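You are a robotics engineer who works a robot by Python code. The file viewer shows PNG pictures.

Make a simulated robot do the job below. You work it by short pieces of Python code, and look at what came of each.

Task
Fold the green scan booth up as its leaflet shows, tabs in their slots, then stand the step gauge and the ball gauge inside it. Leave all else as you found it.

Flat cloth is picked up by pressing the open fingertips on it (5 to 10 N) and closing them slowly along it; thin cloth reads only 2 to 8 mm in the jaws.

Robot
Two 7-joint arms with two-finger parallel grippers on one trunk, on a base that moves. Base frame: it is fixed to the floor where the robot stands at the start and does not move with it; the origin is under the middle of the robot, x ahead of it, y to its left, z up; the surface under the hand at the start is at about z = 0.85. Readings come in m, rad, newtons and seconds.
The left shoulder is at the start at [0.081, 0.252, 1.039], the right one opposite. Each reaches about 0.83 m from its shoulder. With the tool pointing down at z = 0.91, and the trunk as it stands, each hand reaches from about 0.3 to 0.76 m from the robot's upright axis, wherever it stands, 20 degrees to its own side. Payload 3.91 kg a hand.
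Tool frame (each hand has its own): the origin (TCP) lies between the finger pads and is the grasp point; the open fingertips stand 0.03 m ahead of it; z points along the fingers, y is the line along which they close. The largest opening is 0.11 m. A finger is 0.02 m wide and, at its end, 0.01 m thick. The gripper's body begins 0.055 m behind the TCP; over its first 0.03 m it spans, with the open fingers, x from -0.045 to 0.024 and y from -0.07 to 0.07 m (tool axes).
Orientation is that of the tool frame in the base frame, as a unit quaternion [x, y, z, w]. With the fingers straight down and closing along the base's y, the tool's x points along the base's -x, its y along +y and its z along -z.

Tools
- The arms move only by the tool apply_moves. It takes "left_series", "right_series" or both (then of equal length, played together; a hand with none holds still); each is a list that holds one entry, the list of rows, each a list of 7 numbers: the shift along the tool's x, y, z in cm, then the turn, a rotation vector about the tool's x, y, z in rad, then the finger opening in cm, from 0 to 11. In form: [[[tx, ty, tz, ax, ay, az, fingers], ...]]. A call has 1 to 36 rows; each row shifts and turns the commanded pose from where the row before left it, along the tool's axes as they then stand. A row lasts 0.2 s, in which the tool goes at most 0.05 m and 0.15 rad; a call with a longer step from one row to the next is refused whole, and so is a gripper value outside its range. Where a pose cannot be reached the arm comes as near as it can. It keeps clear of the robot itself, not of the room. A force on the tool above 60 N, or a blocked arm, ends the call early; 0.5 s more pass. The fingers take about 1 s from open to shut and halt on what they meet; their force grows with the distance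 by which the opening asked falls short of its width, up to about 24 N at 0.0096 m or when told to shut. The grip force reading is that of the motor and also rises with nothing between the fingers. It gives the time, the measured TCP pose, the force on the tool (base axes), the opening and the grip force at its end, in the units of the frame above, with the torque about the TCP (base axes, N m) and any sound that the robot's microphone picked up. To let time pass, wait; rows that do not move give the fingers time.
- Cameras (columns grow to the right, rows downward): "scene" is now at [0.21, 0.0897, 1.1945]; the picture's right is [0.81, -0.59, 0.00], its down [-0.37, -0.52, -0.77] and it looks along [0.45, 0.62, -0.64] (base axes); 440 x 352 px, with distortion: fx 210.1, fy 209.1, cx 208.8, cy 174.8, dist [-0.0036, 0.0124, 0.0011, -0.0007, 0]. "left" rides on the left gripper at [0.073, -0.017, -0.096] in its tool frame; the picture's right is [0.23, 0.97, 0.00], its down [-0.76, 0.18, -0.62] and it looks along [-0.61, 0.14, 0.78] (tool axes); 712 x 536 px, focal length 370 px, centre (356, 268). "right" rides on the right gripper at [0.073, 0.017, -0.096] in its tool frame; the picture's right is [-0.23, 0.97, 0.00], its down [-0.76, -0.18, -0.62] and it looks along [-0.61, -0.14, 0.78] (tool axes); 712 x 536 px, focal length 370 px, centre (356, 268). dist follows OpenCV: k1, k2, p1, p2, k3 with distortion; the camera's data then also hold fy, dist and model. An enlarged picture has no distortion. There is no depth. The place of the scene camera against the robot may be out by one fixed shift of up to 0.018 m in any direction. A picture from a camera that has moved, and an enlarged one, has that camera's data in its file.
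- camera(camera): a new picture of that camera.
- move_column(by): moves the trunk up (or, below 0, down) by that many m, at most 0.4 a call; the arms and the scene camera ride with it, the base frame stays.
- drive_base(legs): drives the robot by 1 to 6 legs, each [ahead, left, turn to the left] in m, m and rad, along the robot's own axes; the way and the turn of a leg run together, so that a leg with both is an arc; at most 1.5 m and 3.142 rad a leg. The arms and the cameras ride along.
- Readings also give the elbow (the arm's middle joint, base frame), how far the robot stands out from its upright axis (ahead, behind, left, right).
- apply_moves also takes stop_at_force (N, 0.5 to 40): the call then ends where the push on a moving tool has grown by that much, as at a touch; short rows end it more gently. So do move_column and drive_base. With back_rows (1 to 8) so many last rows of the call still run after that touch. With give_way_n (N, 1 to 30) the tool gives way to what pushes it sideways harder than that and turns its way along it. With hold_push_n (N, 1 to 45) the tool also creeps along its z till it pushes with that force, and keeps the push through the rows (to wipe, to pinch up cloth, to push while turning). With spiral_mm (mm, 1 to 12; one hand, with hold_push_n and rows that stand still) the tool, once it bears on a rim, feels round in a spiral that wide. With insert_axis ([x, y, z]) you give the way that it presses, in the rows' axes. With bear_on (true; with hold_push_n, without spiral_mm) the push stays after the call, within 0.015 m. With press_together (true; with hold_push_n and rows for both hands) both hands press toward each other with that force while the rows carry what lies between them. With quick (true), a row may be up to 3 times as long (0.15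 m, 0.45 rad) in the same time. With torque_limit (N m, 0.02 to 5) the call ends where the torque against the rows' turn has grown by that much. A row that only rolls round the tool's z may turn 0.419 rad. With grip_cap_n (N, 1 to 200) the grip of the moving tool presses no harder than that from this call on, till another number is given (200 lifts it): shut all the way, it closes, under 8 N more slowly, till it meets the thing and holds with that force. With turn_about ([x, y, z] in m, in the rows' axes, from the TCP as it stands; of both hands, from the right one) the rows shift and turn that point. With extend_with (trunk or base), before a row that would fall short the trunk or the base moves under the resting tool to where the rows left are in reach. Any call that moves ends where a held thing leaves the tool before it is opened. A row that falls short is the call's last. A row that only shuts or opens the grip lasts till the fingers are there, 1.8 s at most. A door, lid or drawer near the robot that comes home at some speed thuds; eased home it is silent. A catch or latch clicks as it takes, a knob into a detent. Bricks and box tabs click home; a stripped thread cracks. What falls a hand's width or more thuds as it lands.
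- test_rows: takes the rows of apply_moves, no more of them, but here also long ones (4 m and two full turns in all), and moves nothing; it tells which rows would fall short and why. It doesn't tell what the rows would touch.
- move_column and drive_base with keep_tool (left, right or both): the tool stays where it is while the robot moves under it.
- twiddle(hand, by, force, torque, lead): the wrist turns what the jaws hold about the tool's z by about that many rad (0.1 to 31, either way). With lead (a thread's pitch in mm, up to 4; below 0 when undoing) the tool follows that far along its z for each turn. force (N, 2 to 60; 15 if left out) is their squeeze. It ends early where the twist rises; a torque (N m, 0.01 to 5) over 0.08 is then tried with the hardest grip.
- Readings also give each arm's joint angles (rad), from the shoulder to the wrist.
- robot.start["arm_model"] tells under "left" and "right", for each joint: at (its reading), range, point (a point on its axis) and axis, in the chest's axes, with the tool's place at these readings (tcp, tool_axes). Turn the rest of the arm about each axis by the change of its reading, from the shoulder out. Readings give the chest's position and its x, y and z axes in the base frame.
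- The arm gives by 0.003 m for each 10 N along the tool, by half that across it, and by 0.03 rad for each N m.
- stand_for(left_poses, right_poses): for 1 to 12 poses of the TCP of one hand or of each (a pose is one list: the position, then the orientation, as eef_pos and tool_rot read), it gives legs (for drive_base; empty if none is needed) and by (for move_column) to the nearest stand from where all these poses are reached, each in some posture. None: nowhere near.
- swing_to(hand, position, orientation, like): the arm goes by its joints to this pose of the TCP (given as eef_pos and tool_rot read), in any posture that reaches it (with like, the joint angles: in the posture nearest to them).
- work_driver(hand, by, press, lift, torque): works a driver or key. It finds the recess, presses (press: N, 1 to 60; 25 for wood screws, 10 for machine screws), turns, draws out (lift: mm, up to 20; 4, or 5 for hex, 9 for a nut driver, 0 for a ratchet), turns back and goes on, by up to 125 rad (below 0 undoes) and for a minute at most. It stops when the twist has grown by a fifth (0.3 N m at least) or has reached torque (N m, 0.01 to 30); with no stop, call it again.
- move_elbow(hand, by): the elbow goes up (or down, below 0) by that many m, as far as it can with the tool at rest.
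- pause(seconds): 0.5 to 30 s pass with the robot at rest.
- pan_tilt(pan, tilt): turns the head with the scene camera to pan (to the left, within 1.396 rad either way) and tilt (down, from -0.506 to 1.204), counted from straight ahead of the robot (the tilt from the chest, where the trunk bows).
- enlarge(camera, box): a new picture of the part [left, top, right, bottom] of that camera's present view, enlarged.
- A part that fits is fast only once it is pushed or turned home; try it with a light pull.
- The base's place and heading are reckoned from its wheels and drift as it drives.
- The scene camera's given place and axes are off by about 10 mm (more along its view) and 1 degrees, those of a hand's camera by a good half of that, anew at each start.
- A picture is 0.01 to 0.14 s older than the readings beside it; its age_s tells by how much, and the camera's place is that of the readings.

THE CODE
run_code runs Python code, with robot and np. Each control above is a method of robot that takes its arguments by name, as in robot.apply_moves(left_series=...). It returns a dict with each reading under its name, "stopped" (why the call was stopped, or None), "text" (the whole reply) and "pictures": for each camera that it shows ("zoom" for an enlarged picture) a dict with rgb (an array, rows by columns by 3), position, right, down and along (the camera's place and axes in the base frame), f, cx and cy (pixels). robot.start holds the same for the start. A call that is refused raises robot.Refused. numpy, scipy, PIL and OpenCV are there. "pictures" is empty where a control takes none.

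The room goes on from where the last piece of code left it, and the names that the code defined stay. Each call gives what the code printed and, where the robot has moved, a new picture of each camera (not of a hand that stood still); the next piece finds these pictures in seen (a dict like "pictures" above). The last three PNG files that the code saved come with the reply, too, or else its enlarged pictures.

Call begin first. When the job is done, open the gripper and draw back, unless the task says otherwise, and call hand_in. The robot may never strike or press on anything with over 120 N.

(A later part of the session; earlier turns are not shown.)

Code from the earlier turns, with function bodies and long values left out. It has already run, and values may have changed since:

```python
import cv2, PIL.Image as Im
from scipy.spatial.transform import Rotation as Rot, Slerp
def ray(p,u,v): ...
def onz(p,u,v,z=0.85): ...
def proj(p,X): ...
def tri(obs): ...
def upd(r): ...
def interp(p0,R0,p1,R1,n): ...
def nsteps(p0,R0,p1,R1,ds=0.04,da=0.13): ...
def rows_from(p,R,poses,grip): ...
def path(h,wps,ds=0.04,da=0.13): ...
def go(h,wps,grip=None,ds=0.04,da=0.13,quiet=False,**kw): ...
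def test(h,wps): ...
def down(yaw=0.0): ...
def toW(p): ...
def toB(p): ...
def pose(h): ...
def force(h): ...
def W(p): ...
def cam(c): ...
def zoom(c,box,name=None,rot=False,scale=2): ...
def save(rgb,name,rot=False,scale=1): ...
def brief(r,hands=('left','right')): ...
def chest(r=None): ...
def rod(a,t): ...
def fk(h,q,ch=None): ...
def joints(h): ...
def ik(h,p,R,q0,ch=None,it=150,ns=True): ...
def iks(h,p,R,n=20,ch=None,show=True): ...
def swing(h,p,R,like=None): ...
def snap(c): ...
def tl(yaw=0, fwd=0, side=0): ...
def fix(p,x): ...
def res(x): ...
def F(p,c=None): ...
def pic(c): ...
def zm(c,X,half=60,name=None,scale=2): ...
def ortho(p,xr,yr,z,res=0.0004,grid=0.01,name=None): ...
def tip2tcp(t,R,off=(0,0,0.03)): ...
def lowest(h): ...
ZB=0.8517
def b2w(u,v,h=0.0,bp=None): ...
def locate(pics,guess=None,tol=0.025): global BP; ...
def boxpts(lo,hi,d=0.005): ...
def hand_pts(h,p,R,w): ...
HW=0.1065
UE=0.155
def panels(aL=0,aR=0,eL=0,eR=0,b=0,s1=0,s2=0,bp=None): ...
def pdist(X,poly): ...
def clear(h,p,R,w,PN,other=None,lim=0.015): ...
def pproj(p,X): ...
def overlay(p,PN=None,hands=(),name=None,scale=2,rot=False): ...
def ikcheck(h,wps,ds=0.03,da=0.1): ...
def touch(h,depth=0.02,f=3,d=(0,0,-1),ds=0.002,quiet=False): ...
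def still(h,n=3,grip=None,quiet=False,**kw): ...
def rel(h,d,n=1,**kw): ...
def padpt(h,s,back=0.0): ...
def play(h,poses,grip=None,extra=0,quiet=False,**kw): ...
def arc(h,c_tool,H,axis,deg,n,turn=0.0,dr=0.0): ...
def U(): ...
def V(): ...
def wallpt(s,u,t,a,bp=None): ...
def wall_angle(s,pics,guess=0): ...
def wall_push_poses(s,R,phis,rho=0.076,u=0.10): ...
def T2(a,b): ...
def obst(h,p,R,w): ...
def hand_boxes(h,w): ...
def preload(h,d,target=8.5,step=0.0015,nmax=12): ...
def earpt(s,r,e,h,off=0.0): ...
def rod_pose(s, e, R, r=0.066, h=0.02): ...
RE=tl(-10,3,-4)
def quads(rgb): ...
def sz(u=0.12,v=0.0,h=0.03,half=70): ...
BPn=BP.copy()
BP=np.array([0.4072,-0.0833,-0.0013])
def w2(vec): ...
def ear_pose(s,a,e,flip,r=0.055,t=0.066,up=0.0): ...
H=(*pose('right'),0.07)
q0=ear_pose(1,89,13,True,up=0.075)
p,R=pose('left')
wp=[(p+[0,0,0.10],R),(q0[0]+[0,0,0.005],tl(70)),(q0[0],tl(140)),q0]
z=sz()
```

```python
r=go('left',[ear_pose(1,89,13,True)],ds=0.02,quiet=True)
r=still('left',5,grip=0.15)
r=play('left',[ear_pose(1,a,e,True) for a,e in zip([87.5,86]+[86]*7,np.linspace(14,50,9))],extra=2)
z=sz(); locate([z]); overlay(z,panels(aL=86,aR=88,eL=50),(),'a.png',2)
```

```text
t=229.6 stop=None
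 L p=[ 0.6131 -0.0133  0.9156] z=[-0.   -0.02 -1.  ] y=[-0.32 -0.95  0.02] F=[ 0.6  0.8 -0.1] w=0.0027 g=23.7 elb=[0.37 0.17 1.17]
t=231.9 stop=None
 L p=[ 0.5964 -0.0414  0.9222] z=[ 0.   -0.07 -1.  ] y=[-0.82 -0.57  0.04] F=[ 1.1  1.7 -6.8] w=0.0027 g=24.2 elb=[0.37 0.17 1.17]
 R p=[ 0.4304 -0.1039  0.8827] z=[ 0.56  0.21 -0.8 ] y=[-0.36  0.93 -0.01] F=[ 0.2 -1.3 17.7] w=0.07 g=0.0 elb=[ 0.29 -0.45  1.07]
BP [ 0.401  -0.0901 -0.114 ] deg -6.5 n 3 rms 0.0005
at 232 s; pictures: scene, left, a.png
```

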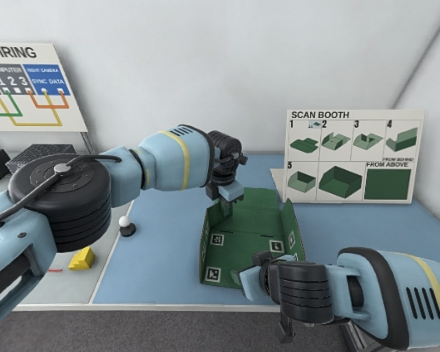

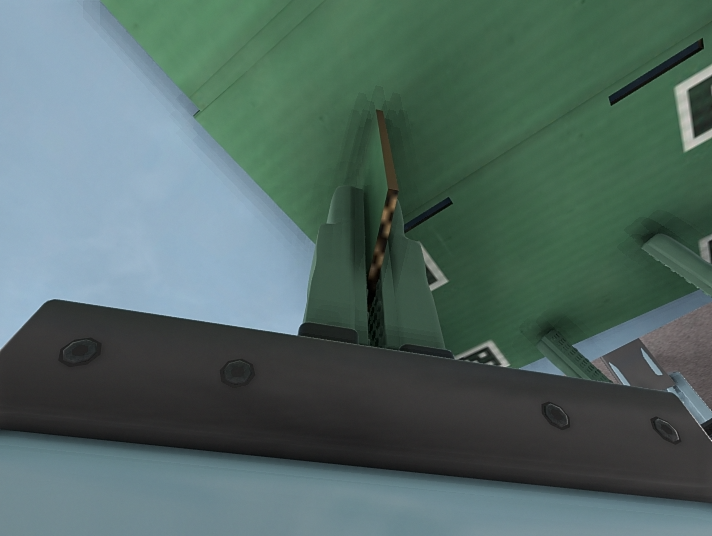

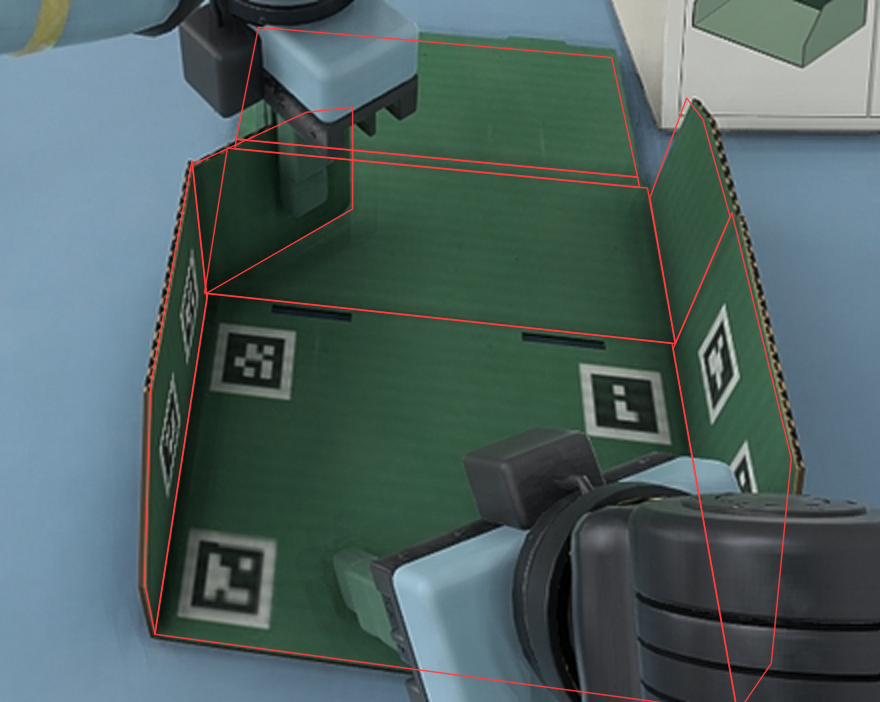

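```python
BP=np.array([0.397,-0.0899,-0.095])
def ear_turn(h,s,deg,n,flip,dz=0.0):
    p,R=pose(h); c=p+R.apply([-0.055 if flip else 0.055,0,0]); ax=R.apply([0,0,1.0])*s; out=[]
    for k in range(1,n+1):
        Q=Rot.from_rotvec(ax*np.radians(deg)*k/n); out.append((c+Q.apply(p-c)+[0,0,dz*min(1,2*k/n)],Q*R))
    return out
r=rel('left',[0,0,-0.003],1,extra=2)
r=play('left',ear_turn('left',1,40,8,True),extra=2)
r=play('left',ear_turn('left',1,34,7,True),extra=3)
z=sz(); locate([z]); overlay(z,panels(aL=86,aR=88,eL=124),(),'a.png',2)
```

```text
t=232.6 stop=None
 L p=[ 0.5963 -0.0401  0.92  ] z=[-0.01 -0.07 -1.  ] y=[-0.82 -0.57  0.04] F=[ 1.7  1.  -4.6] w=0.0027 g=23.7 elb=[0.37 0.17 1.17]
 R p=[ 0.43   -0.1026  0.8832] z=[ 0.55  0.22 -0.8 ] y=[-0.37  0.93 -0.01] F=[ 0.1 -3.3 15.9] w=0.07 g=0.0 elb=[ 0.29 -0.45  1.08]
t=234.7 stop=None
 L p=[ 0.5579 -0.0497  0.9202] z=[-0.01 -0.07 -1.  ] y=[-1.   0.1 -0. ] F=[ 2.   3.6 -6.2] w=0.0027 g=23.2 elb=[0.37 0.2  1.18]
 R p=[ 0.4297 -0.1027  0.8831] z=[ 0.55  0.22 -0.81] y=[-0.37  0.93 -0.  ] F=[-0.1 -3.4 17. ] w=0.07 g=0.1 elb=[ 0.29 -0.45  1.07]
t=236.8 stop=None
 L p=[ 0.5293 -0.0372  0.9194] z=[-0.   -0.06 -1.  ] y=[-0.77  0.64 -0.04] F=[ 3.1  2.8 -6.8] w=0.0027 g=24.0 elb=[0.38 0.23 1.18]
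 R p=[ 0.4286 -0.1023  0.8829] z=[ 0.55  0.22 -0.81] y=[-0.38  0.93 -0.  ] F=[-2.2 -2.  14.9] w=0.07 g=0.1 elb=[ 0.29 -0.45  1.07]
BP [ 0.3983 -0.0899 -0.1036] deg -5.9 n 2 rms 0.0004
at 237 s; pictures: scene, left, a.png
```

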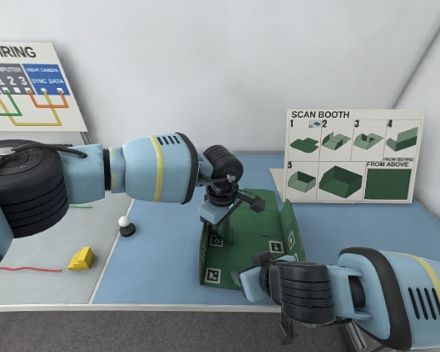

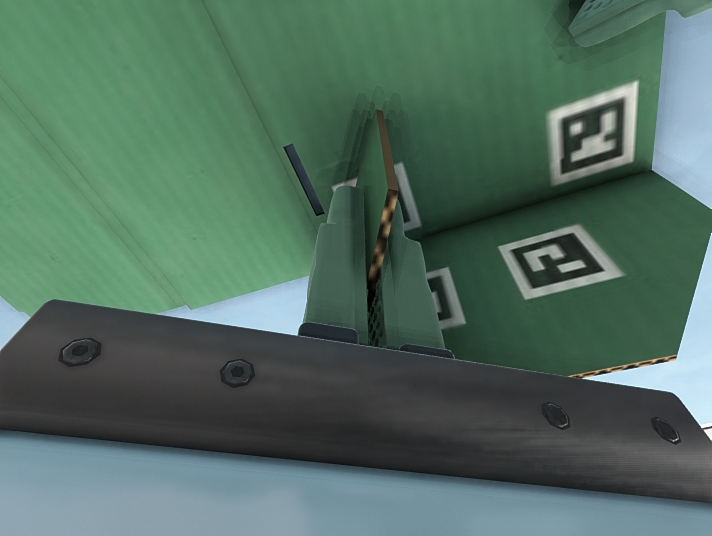

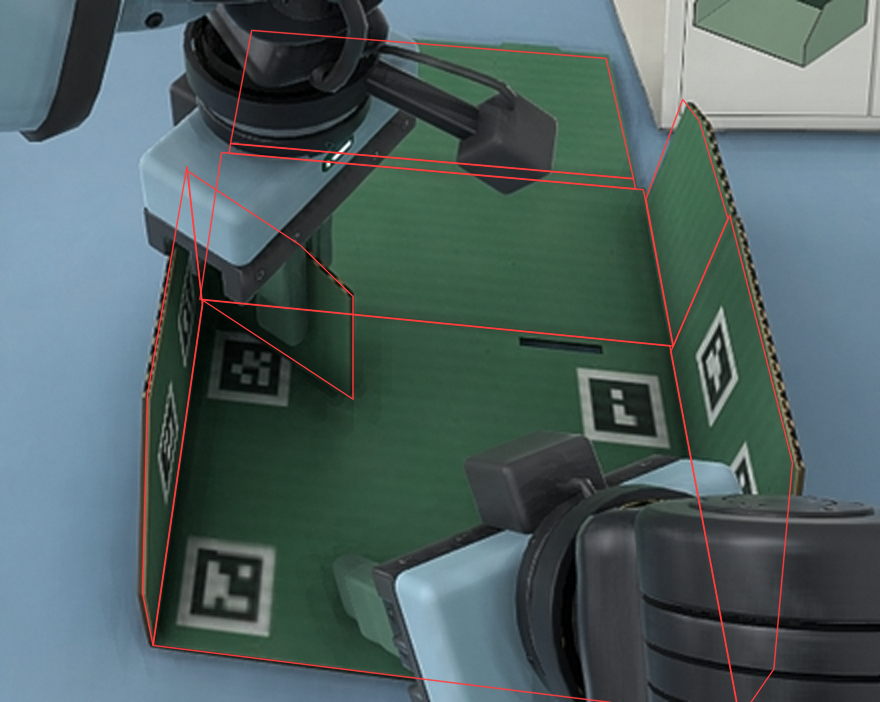

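```python
r=play('left',ear_turn('left',1,4,2,True,dz=-0.001),extra=3,quiet=True)
r=play('left',ear_turn('left',1,-38,7,True),extra=1,quiet=True)
r=still('left',5,grip=3.0)
z=sz(); locate([z]); overlay(z,panels(aL=89,aR=88,eL=90),(),'a.png',2)
overlay(pic('left'),panels(aL=89,aR=88,eL=90),(),'b.png',1.5)
```

```text
t=241.8 stop=None
 L p=[ 0.5562 -0.0486  0.9208] z=[-0.01 -0.07 -1.  ] y=[-0.99  0.11 -0.  ] F=[-0.1  0.7 -0.6] w=0.0302 g=0.0 elb=[0.38 0.2  1.17]
BP [ 0.398  -0.0895 -0.1073] deg -6.2 n 2 rms 0.0005
at 242 s; pictures: scene, left, a.png, b.png
```

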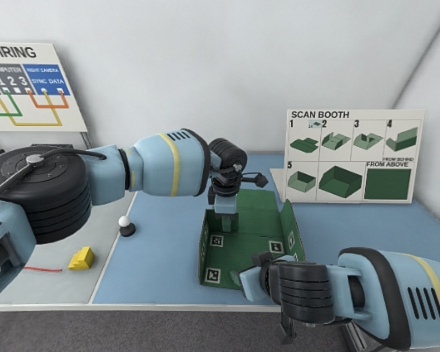

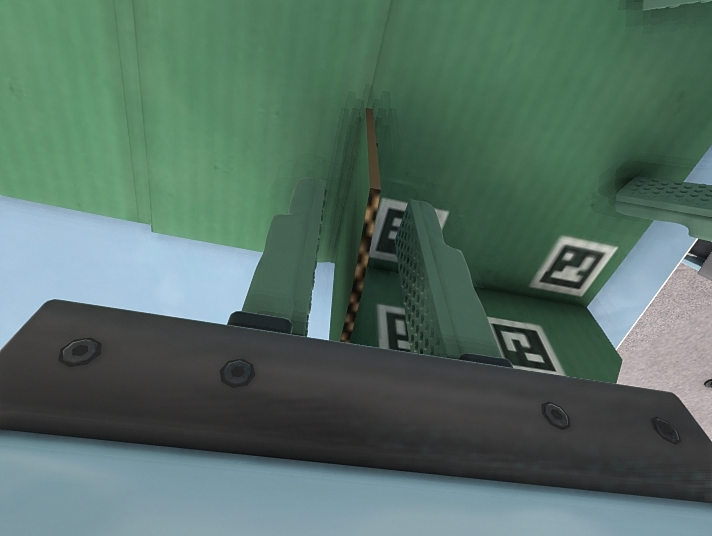

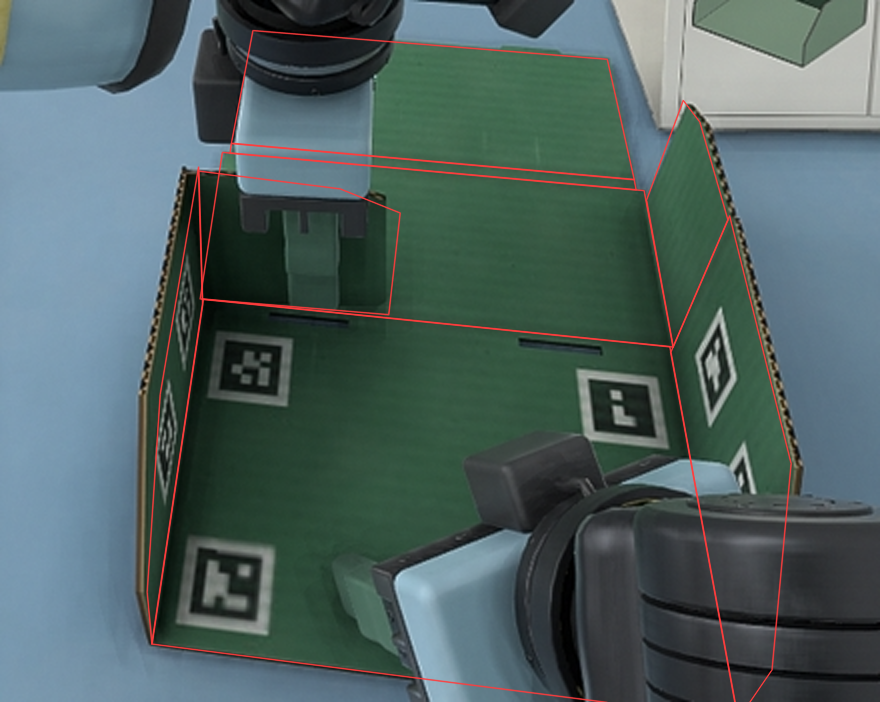

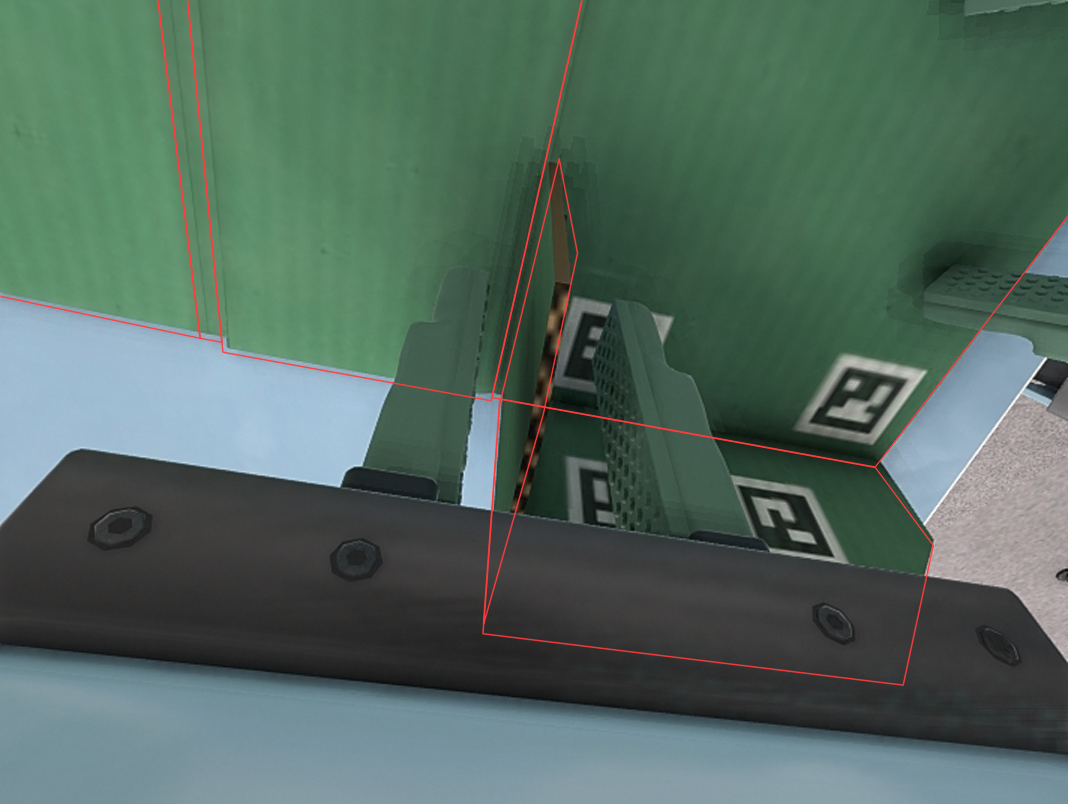

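```python
p,R=pose('left')
r=go('left',[(p+[0,0,0.085],None),([0.50,0.10,1.04],tl(20,10)),([0.42,0.12,1.03],tl(-25,25))],ds=0.025,quiet=True)
p,R=pose('right')
r=go('right',[(p+[-0.005,0,0.025],None),(p+[0.0,-0.0,0.14],tl(15,25)),([0.48,-0.22,1.04],tl(0,5))],ds=0.025,quiet=True)
z=sz(); locate([z]); overlay(z,panels(aL=86,aR=87,eL=89),(),'a.png',2)
RHl=tl(-28,34); pHl=tip2tcp(b2w(0.042,0.010,0.006),RHl)
ikcheck('left',[(pHl,RHl)])
PN=panels(aL=86,aR=86,eL=89,eR=128)
print(clear('left',pHl,RHl,0.07,PN,(*ear_pose(-1,86,128,True),0.003),0.03))
r=go('left',[(pHl+[-0.01,0.01,0.14],RHl),(pHl+[0,0,0.06],RHl),(pHl+[0,0,0.007],RHl)],grip=7,ds=0.025,quiet=True)
r=touch('left')
r=still('left',4,hold_push_n=13,bear_on=True)
```

```text
BP [ 0.3974 -0.0895 -0.1087] deg -6.2 n 4 rms 0.0006
left ik err 0.0000 margin 0.24 [ 2.12  0.64 -1.8   2.28 -1.97  1.24 -1.85] end [ 1.76  0.12 -1.88  1.87 -2.45  1.22 -1.63] elbow [0.37 0.27 1.13]
{'f+:base': 0, 'f+:table': 3, 'f-:base': 0, 'f-:table': 3, 'body:wL': 26, 'hands': 55}
t=255.2 stop=stopped in row 6 (left hand): the force on the tool changed by as much as was asked; the commanded pose now lies on the row's line, as far along as the tool got
 L p=[ 0.4237 -0.0775  0.8833] z=[ 0.49 -0.26 -0.83] y=[0.47 0.88 0.  ] F=[-0.4 -0.7  0.7] w=0.0695 g=0.1 elb=[0.38 0.26 1.16]
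  >> stopped in row 6 (left hand): the force on the tool changed by as much as was asked; the commanded pose now lies on the row's line, as far along as the tool got
 lowest [ 0.4109 -0.1191  0.8527]
t=256.2 stop=None
 L p=[ 0.4265 -0.0787  0.8832] z=[ 0.5  -0.27 -0.82] y=[0.47 0.88 0.  ] F=[-2.4  3.4 11.5] w=0.0694 g=0.0 elb=[0.37 0.25 1.16]
at 256 s; pictures: scene, right, left, a.png
```

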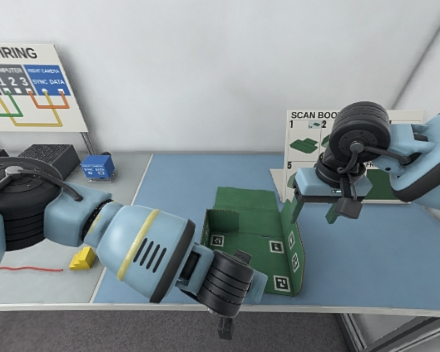

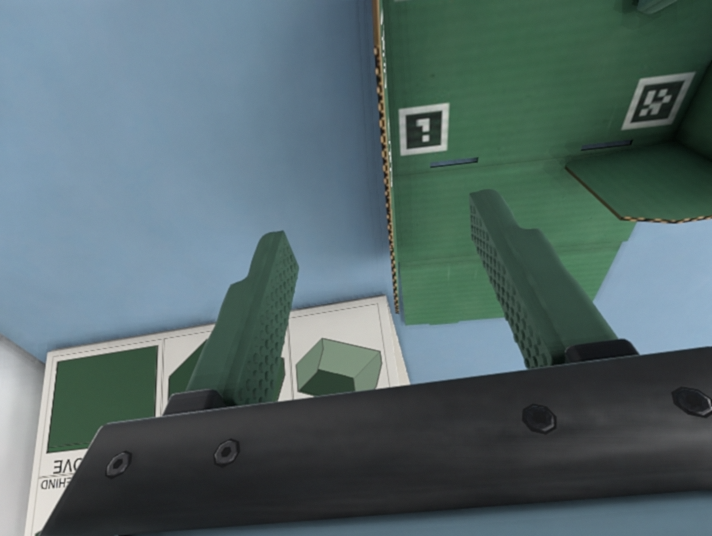

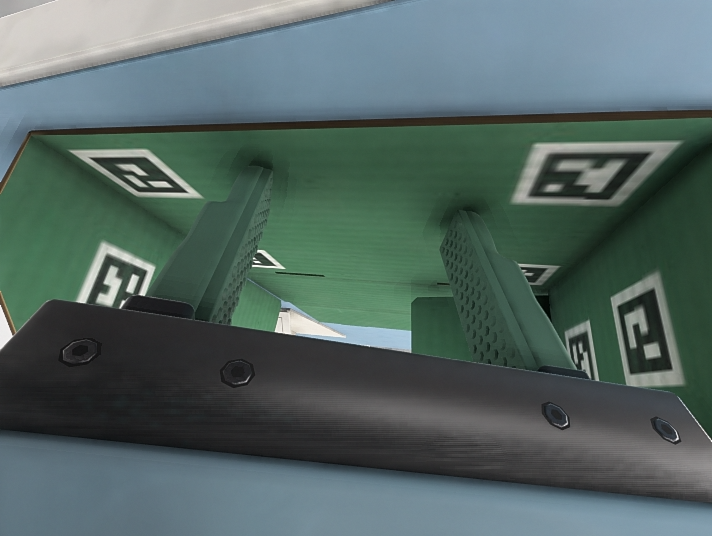

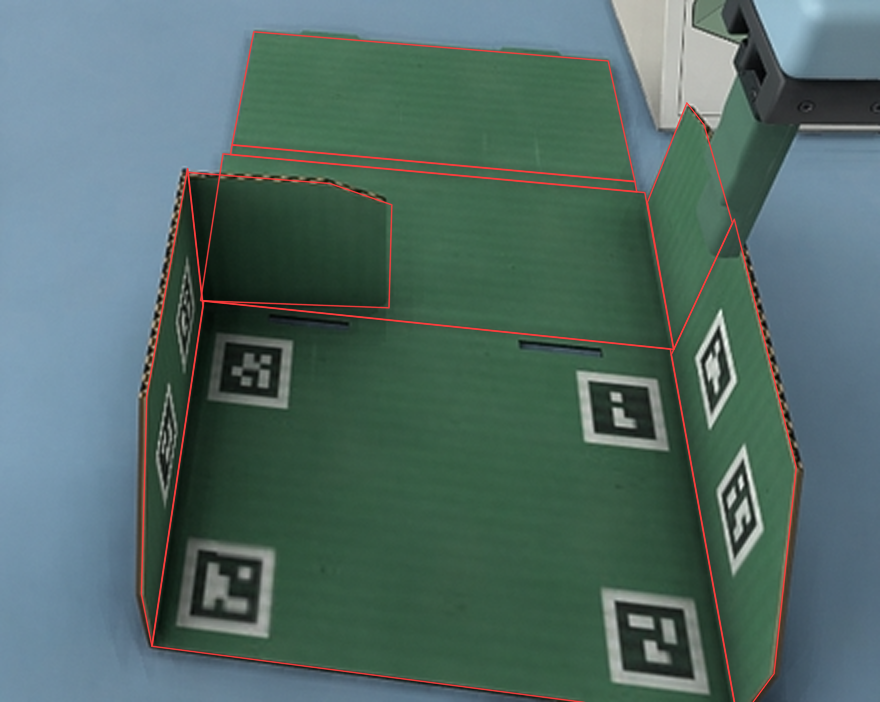

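```python
s=pic('scene'); o,d=ray(s,288,110); print('leaflet top-left',o+d*(-0.248-o[1])/d[1])
locate([sz(),pic('right')])
q0=ear_pose(-1,87,0,True,up=0.075); p,R=pose('right')
wp=[(np.array([0.52,-0.22,1.02]),tl(-80)),(q0[0]+[-0.04,0,0.01],tl(-160)),q0]
ikcheck('right',wp+[ear_pose(-1,87,0,True)]+[ear_pose(-1,87,e,True) for e in (20,50,90,130)])
X=np.vstack(list(hand_pts('right',*ear_pose(-1,87,0,True),0.025).values())); print(X[X[:,0].argmax()])
r=go('right',wp,grip=2.5,da=0.14)
overlay(pic('right'),panels(aL=86,aR=87,eL=89),(),'b.png',1.5)
```

```text
leaflet top-left [ 0.8416 -0.248   1.1099]
BP [ 0.3989 -0.0909 -0.111 ] deg -6.4 n 5 rms 0.0009
right ik err 0.0000 margin 0.36 [ 1.88  0.82 -1.44  1.89 -1.64  1.65 -1.98] end [ 1.84  0.64 -1.7   1.66 -1.64  1.35 -1.13] elbow [ 0.33 -0.43  1.17]
[ 0.6942 -0.2393  1.0005]
t=261.4 stop=None
 L p=[ 0.4279 -0.079   0.8847] z=[ 0.5  -0.27 -0.82] y=[0.47 0.88 0.  ] F=[-2.5  1.5 12.8] w=0.0694 g=0.0 elb=[0.38 0.25 1.16]
 R p=[ 0.5967 -0.2294  0.9929] z=[ 0.01  0.06 -1.  ] y=[-0.11 -0.99 -0.06] F=[ 0.5 -1.   0.4] w=0.0249 g=0.1 elb=[ 0.34 -0.41  1.14]
at 261 s; pictures: scene, right, b.png
```

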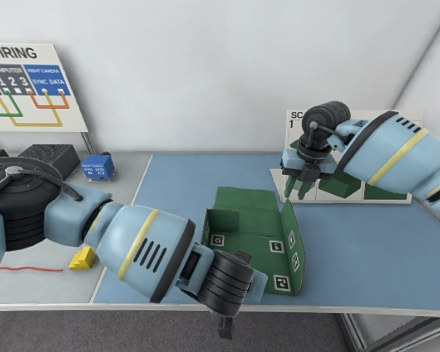

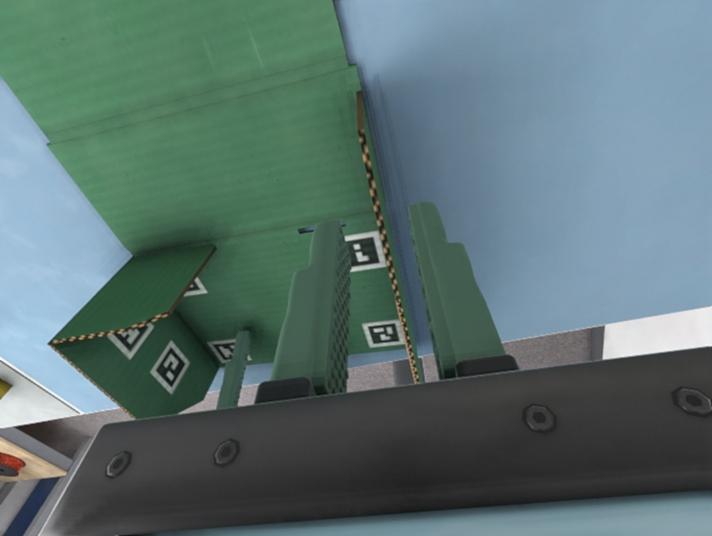

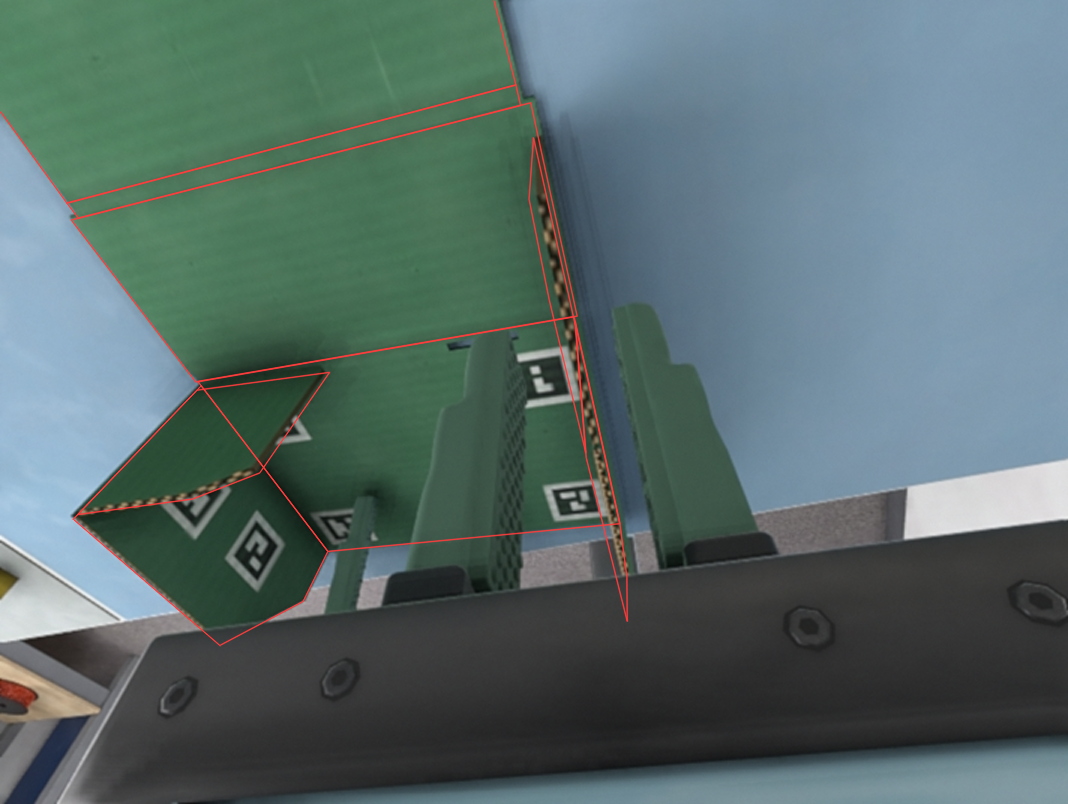

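```python
r=go('right',[ear_pose(-1,87,0,True)],ds=0.02,quiet=True); still('right',1,quiet=True)
r=still('right',5,grip=0.15)
for dg,n in ((35,7),(45,9),(45,9)):
    r=play('right',ear_turn('right',-1,dg,n,True),extra=2)
    if r['stopped'] or np.linalg.norm(force('right'))>14: break
z=sz(); locate([z]); overlay(z,panels(aL=86,aR=87,eL=89,eR=125),(),'a.png',2)
```

```text
t=265.2 stop=None
 R p=[ 0.5947 -0.2246  0.9179] z=[ 0.    0.05 -1.  ] y=[-0.11 -0.99 -0.05] F=[ 0.6 -0.4  0.4] w=0.0028 g=24.0 elb=[ 0.33 -0.4   1.11]
t=267.1 stop=None
 L p=[ 0.4288 -0.0797  0.8818] z=[ 0.5  -0.27 -0.82] y=[0.47 0.88 0.  ] F=[-1.4  1.3 14.7] w=0.0694 g=0.0 elb=[0.38 0.25 1.16]
 R p=[ 0.5891 -0.192   0.9196] z=[ 0.01  0.04 -1.  ] y=[ 0.48 -0.87 -0.04] F=[ 1.2 -2.6 -0.3] w=0.0028 g=23.7 elb=[ 0.34 -0.39  1.11]
t=269.4 stop=None
 L p=[ 0.4289 -0.0796  0.8819] z=[ 0.5  -0.27 -0.82] y=[0.47 0.88 0.  ] F=[-2.9  1.2 12. ] w=0.0694 g=0.1 elb=[0.38 0.25 1.16]
 R p=[ 0.5558 -0.1669  0.921 ] z=[ 0.01  0.04 -1.  ] y=[ 0.96 -0.27 -0.01] F=[ 2.1 -2.6  1.4] w=0.0028 g=23.9 elb=[ 0.34 -0.39  1.12]
t=271.7 stop=None
 L p=[ 0.4267 -0.0793  0.8841] z=[ 0.5  -0.27 -0.82] y=[0.48 0.88 0.  ] F=[-3.9  1.6 13.5] w=0.0694 g=0.0 elb=[0.38 0.25 1.16]
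 R p=[ 0.5144 -0.1724  0.9199] z=[ 0.01  0.04 -1.  ] y=[0.87 0.49 0.03] F=[ 6.5 -3.4  0. ] w=0.0028 g=24.1 elb=[ 0.32 -0.42  1.12]
BP [ 0.3997 -0.0911 -0.1169] deg -6.7 n 2 rms 0.0006
at 272 s; pictures: scene, right, a.png
```

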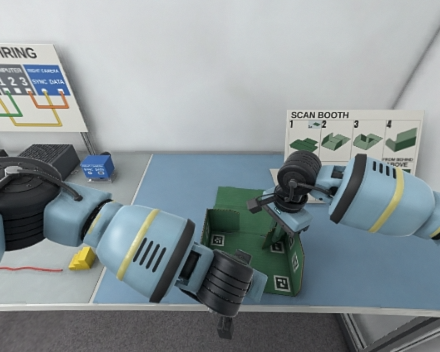

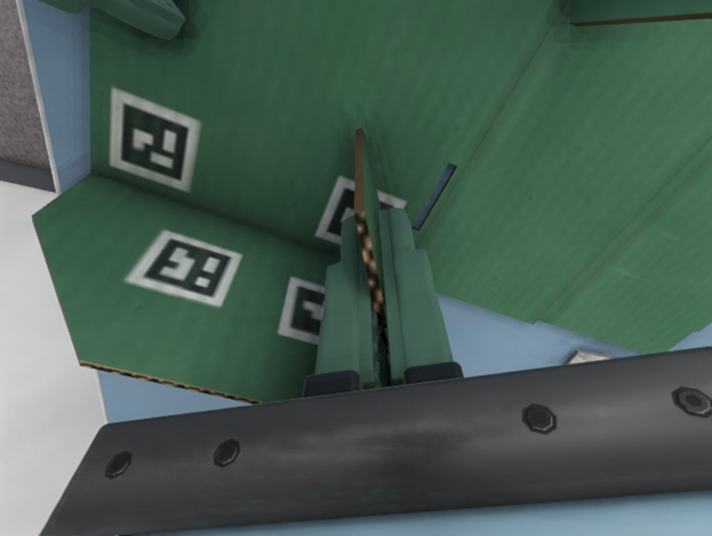

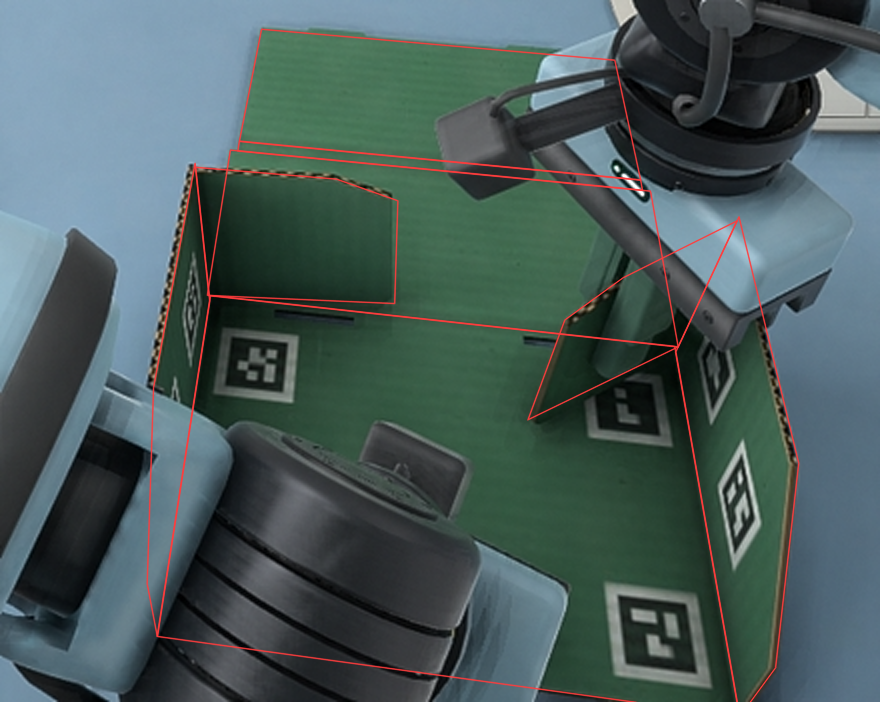

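```python
r=play('right',ear_turn('right',-1,4,2,True),extra=3,quiet=True)
r=play('right',ear_turn('right',-1,-39,7,True),extra=1,quiet=True)
r=still('right',5,grip=3.0)
p,R=pose('right'); r=go('right',[(p+[0,0,0.09],None)],ds=0.025,quiet=True)
z=sz(); locate([z]); overlay(z,panels(aL=86,aR=87,eL=89,eR=90),(),'a.png',2)
overlay(pic('right'),panels(aL=86,aR=87,eL=89,eR=90),(),'b.png',1.5)
```

```text
t=276.3 stop=None
 R p=[ 0.5449 -0.1639  0.9207] z=[ 0.01  0.05 -1.  ] y=[ 0.99 -0.11  0.  ] F=[-0.5 -0.6  1.1] w=0.0306 g=0.0 elb=[ 0.34 -0.4   1.11]
BP [ 0.4    -0.0911 -0.1103] deg -6.3 n 3 rms 0.0008
at 278 s; pictures: scene, right, a.png, b.png
```

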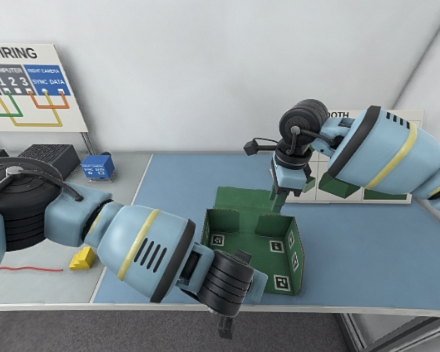

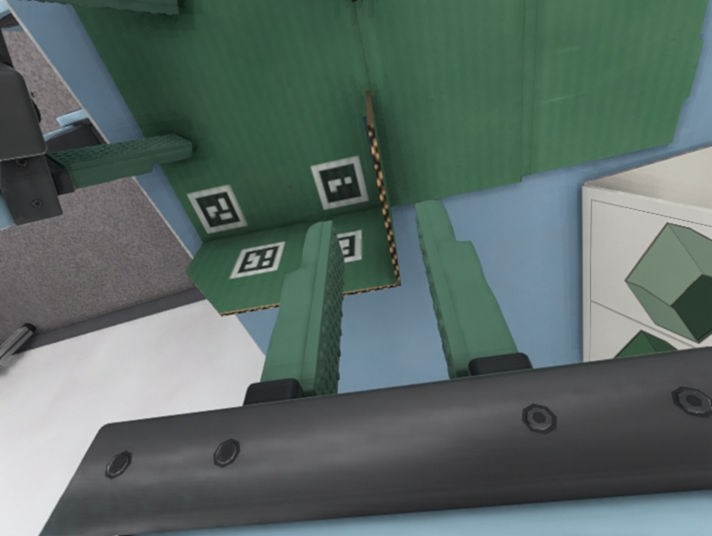

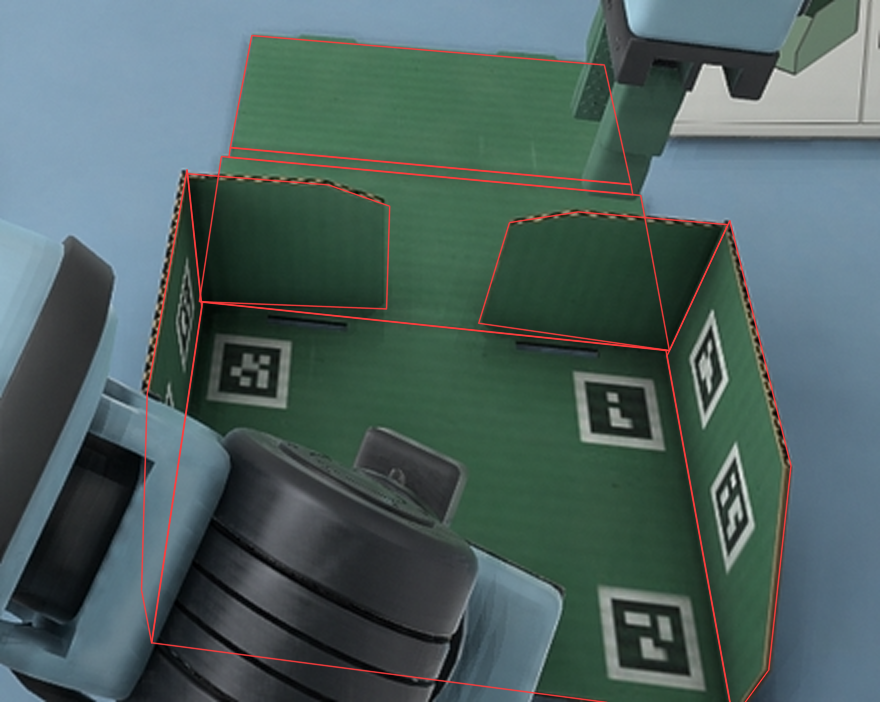

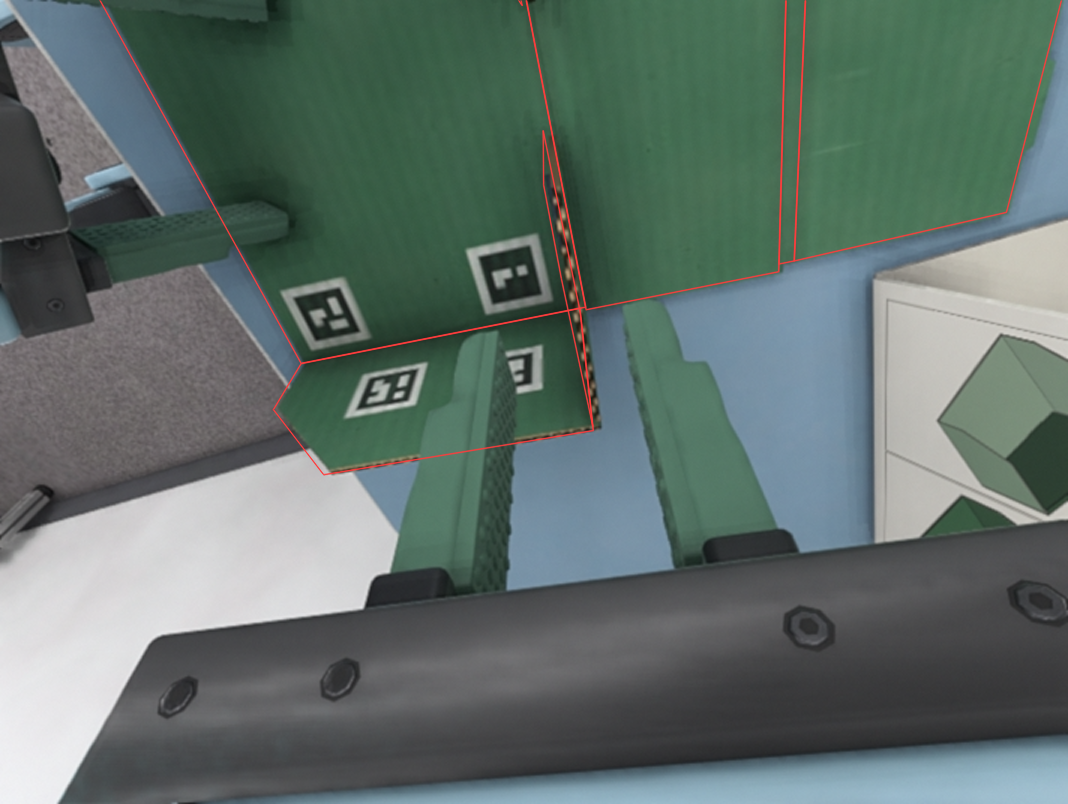

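```python
r=go('right',[([0.50,-0.24,1.06],tl(-50,5)),([0.45,-0.28,1.08],tl(0,5))],quiet=True)
ST=dict(aL=86,aR=87,eL=89,eR=89)
Rr=tl(54,0); pr=tip2tcp(b2w(0.072,0.0,0.0),Rr)
print(clear('left',pr,Rr,0.08,panels(**ST),None,0.03))
p,R=pose('left')
wp=[(p+[-0.005,0.003,0.03],None),(p+[0.0,0.01,0.14],tl(-10,20)),(pr+[0,0,0.12],Rr),(pr+[0,0,0.008],Rr)]
ikcheck('left',wp+[(np.array([0.48,0.04,pr[2]]),Rr),(np.array([0.48,0.08,pr[2]]),tl(-30))])
r=go('left',wp,grip=8,ds=0.025,quiet=True)
r=touch('left')
```

```text
{'f+:base': 0, 'f+:table': 2, 'f-:base': 0, 'f-:table': 2, 'body:eR': 28, 'cam:wR': 20}
left ik err 0.0000 margin 0.28 [ 1.8  -0.13 -1.77  1.18 -1.62  1.35 -0.88] end [ 1.81  0.39 -1.79  1.62 -1.69  1.32 -2.41] elbow [0.36 0.35 1.15]
t=286.4 stop=stopped in row 3 (left hand): the force on the tool changed by as much as was asked; the commanded pose now lies on the row's line, as far along as the tool got
 L p=[ 0.4719 -0.098   0.8828] z=[-0.  0. -1.] y=[-0.81  0.59  0.  ] F=[0.3 0.2 0.1] w=0.0806 g=0.0 elb=[0.36 0.19 1.14]
  >> stopped in row 3 (left hand): the force on the tool changed by as much as was asked; the commanded pose now lies on the row's line, as far along as the tool got
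 lowest [ 0.5052 -0.1343  0.8526]
at 286 s; pictures: scene, right, left
```

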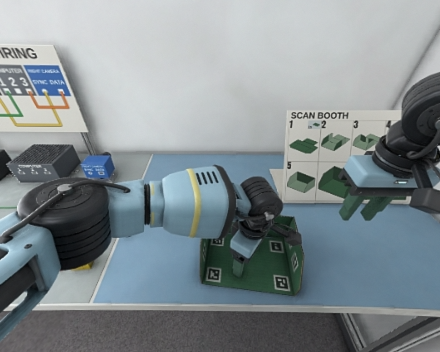

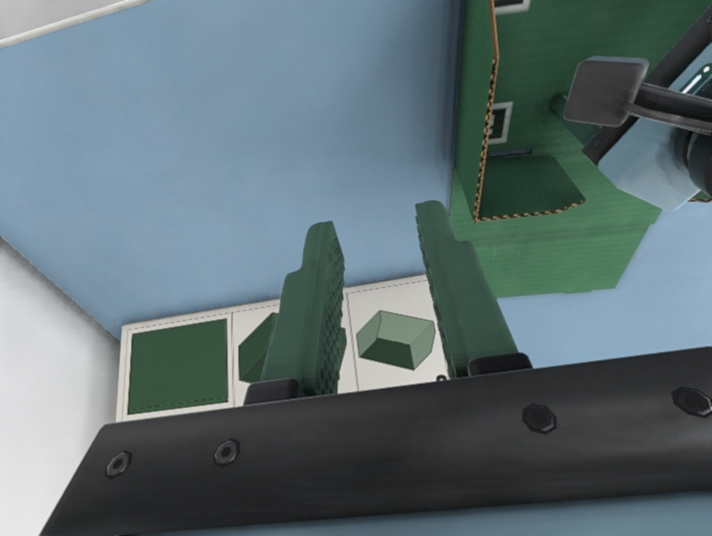

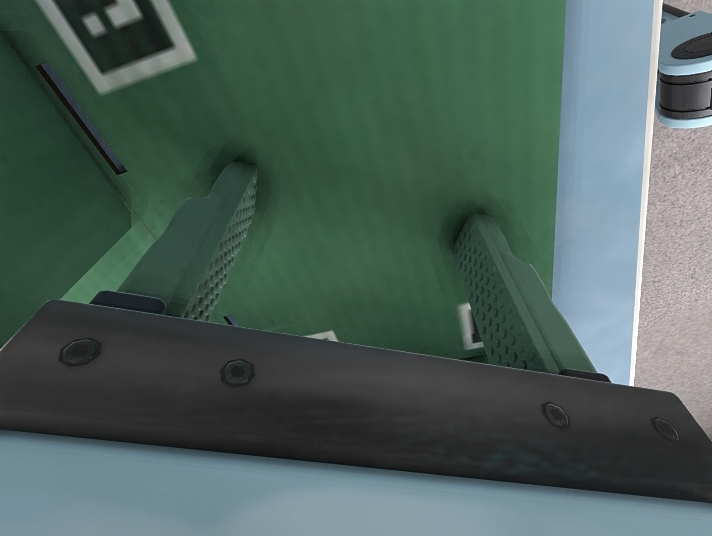

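```python
p,R=pose('left')
r=go('left',[(np.array([0.475,0.05,p[2]]),None)],ds=0.006,hold_push_n=8)
locate([pic('left'),sz(0.08,0.14)],BP+[0.003,0.14,0],tol=0.03)
p,R=pose('left')
r=go('left',[(np.array([0.48,0.08,p[2]]),Rot.from_euler('z',np.radians(-45))*R)],ds=0.004,da=0.05,hold_push_n=8)
```

```text
t=291.9 stop=None
 L p=[0.4741 0.05   0.8818] z=[ 0.  0. -1.] y=[-0.81  0.59  0.  ] F=[-0.4 -2.2  7.3] w=0.0801 g=0.0 elb=[0.37 0.33 1.15]
 R p=[ 0.4495 -0.2798  1.079 ] z=[ 0.09 -0.01 -1.  ] y=[-0.    1.   -0.01] F=[ 0.4  0.2 -0.8] w=0.0306 g=0.0 elb=[ 0.25 -0.52  1.19]
no markers
t=295.5 stop=None
 L p=[0.4801 0.0818 0.8834] z=[-0. -0. -1.] y=[-0.16  0.99 -0.  ] F=[-0.7 -0.7  7.8] w=0.0801 g=0.1 elb=[0.36 0.36 1.15]
 R p=[ 0.4494 -0.2799  1.0791] z=[ 0.09 -0.01 -1.  ] y=[-0.    1.   -0.01] F=[ 0.2 -1.  -1. ] w=0.0306 g=0.1 elb=[ 0.25 -0.52  1.19]
at 296 s; pictures: scene, left, 392_zoom.png
```

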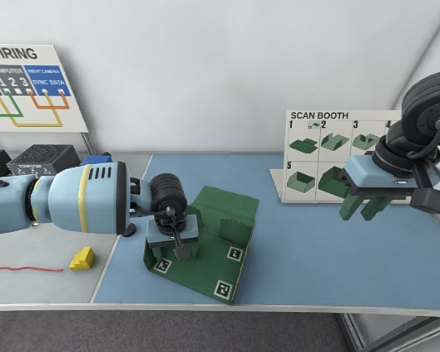

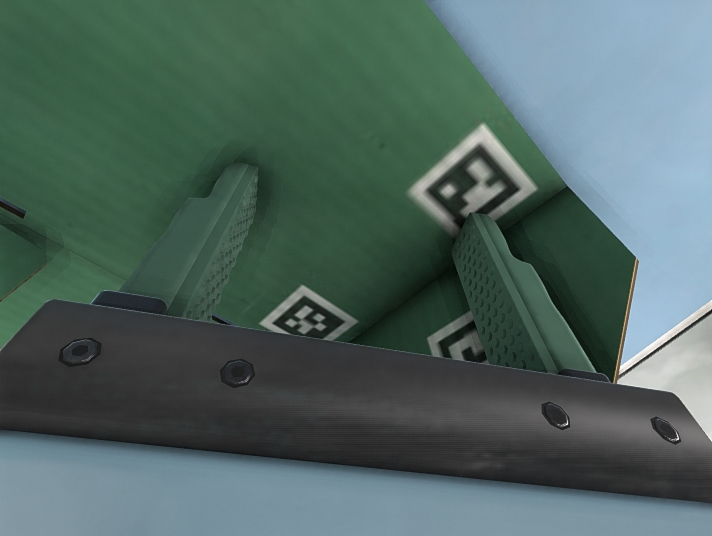

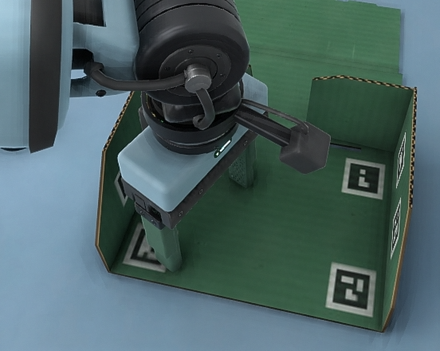

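```python
p,R=pose('left')
r=go('left',[(p+[0,0,0.03],None),(p+[0,0,0.13],None),([0.46,0.20,1.05],tl(30,5))],ds=0.025,quiet=True)
s=pic('scene'); a=onz(s,233,305,ZB); b=onz(s,149,269,ZB); g=[*(a+b)[:2]/2,np.arctan2(*(b-a)[1::-1])-np.pi/2]; print(g,np.linalg.norm(a-b))
BP=np.array(g); z=sz(); locate([z],tol=0.03); overlay(z,panels(**ST),(),'a.png',2)
```

```text
[np.float64(0.40617255197350993), np.float64(0.04647004548330123), np.float64(-0.3661900303390828)] 0.21909455056974203
BP [ 0.403   0.0499 -0.366 ] deg -21.0 n 3 rms 0.0006
at 298 s; pictures: scene, left, a.png
```

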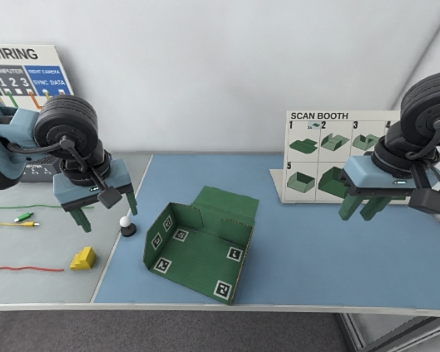

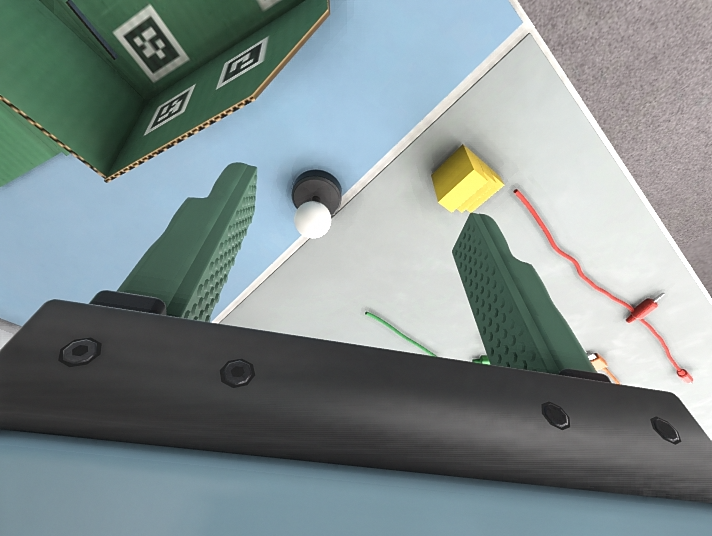

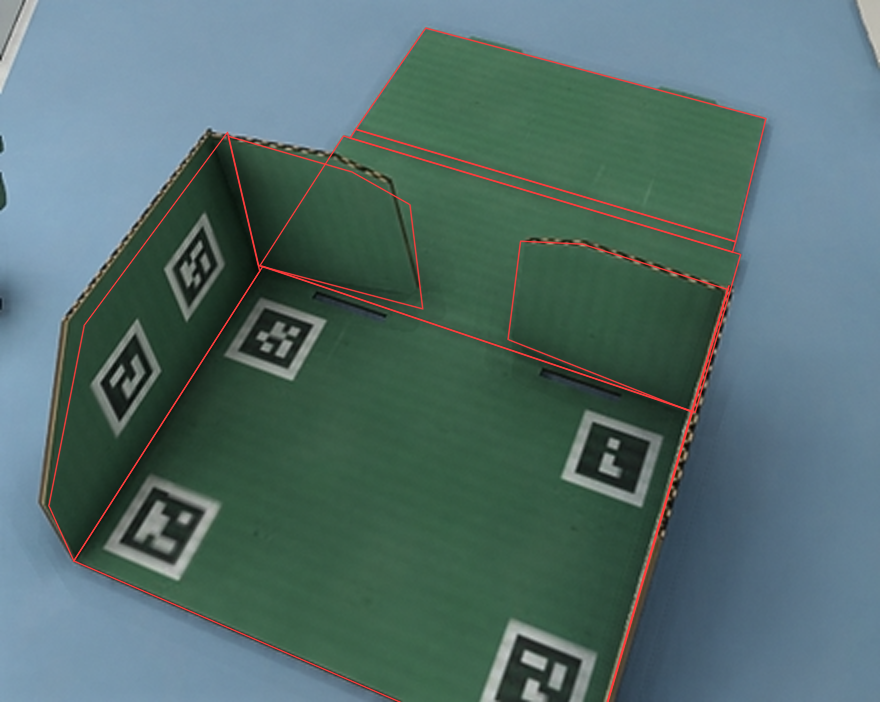

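```python
def wall_pose(s,a,flip,up=0.0,u=0.10,t=0.066): return ear_pose(s,a,0,flip,r=u-UE,t=t,up=up)
q0=wall_pose(1,82,True,up=0.08)
wp=[(np.array([0.50,0.15,1.03]),tl(100)),q0]
ikcheck('left',wp+[wall_pose(1,82,True),(np.array([0.54,0.06,0.918]),tl(90))])
r=go('left',wp,grip=2.5,da=0.14,quiet=True)
r=go('left',[wall_pose(1,82,True)],ds=0.02,quiet=True); still('left',1,quiet=True)
r=still('left',5,grip=0.15)
r=play('left',arc('left',[0,0,0],b2w(0.1,HW,0),U(),9.5,4,turn=9.5),extra=3)
z=sz(); locate([z]); overlay(z,panels(**{**ST,'aL':90}),(),'a.png',2)
```

```text
left ik err 0.0000 margin 0.45 [ 2.1   0.75 -1.68  1.92 -1.52  1.56 -1.36] end [ 1.85  0.26 -1.74  1.33 -1.6   1.37 -0.49] elbow [0.37 0.31 1.17]
t=305.3 stop=None
 L p=[0.5388 0.1237 0.9168] z=[-0.05 -0.13 -0.99] y=[-0.35 -0.93  0.14] F=[-0.2 -1.3  1. ] w=0.0025 g=24.1 elb=[0.35 0.38 1.17]
t=306.8 stop=None
 L p=[0.535  0.114  0.9186] z=[ 0.01  0.03 -1.  ] y=[-0.35 -0.93 -0.03] F=[-0.7  0.5  3.2] w=0.0025 g=23.6 elb=[0.36 0.35 1.18]
 R p=[ 0.4497 -0.2797  1.0789] z=[ 0.09 -0.01 -1.  ] y=[-0.    1.   -0.01] F=[-0.5  0.2 -0.4] w=0.0306 g=0.0 elb=[ 0.25 -0.52  1.19]
BP [ 0.4051  0.0508 -0.3616] deg -20.7 n 3 rms 0.0007
at 307 s; pictures: scene, left, a.png
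```

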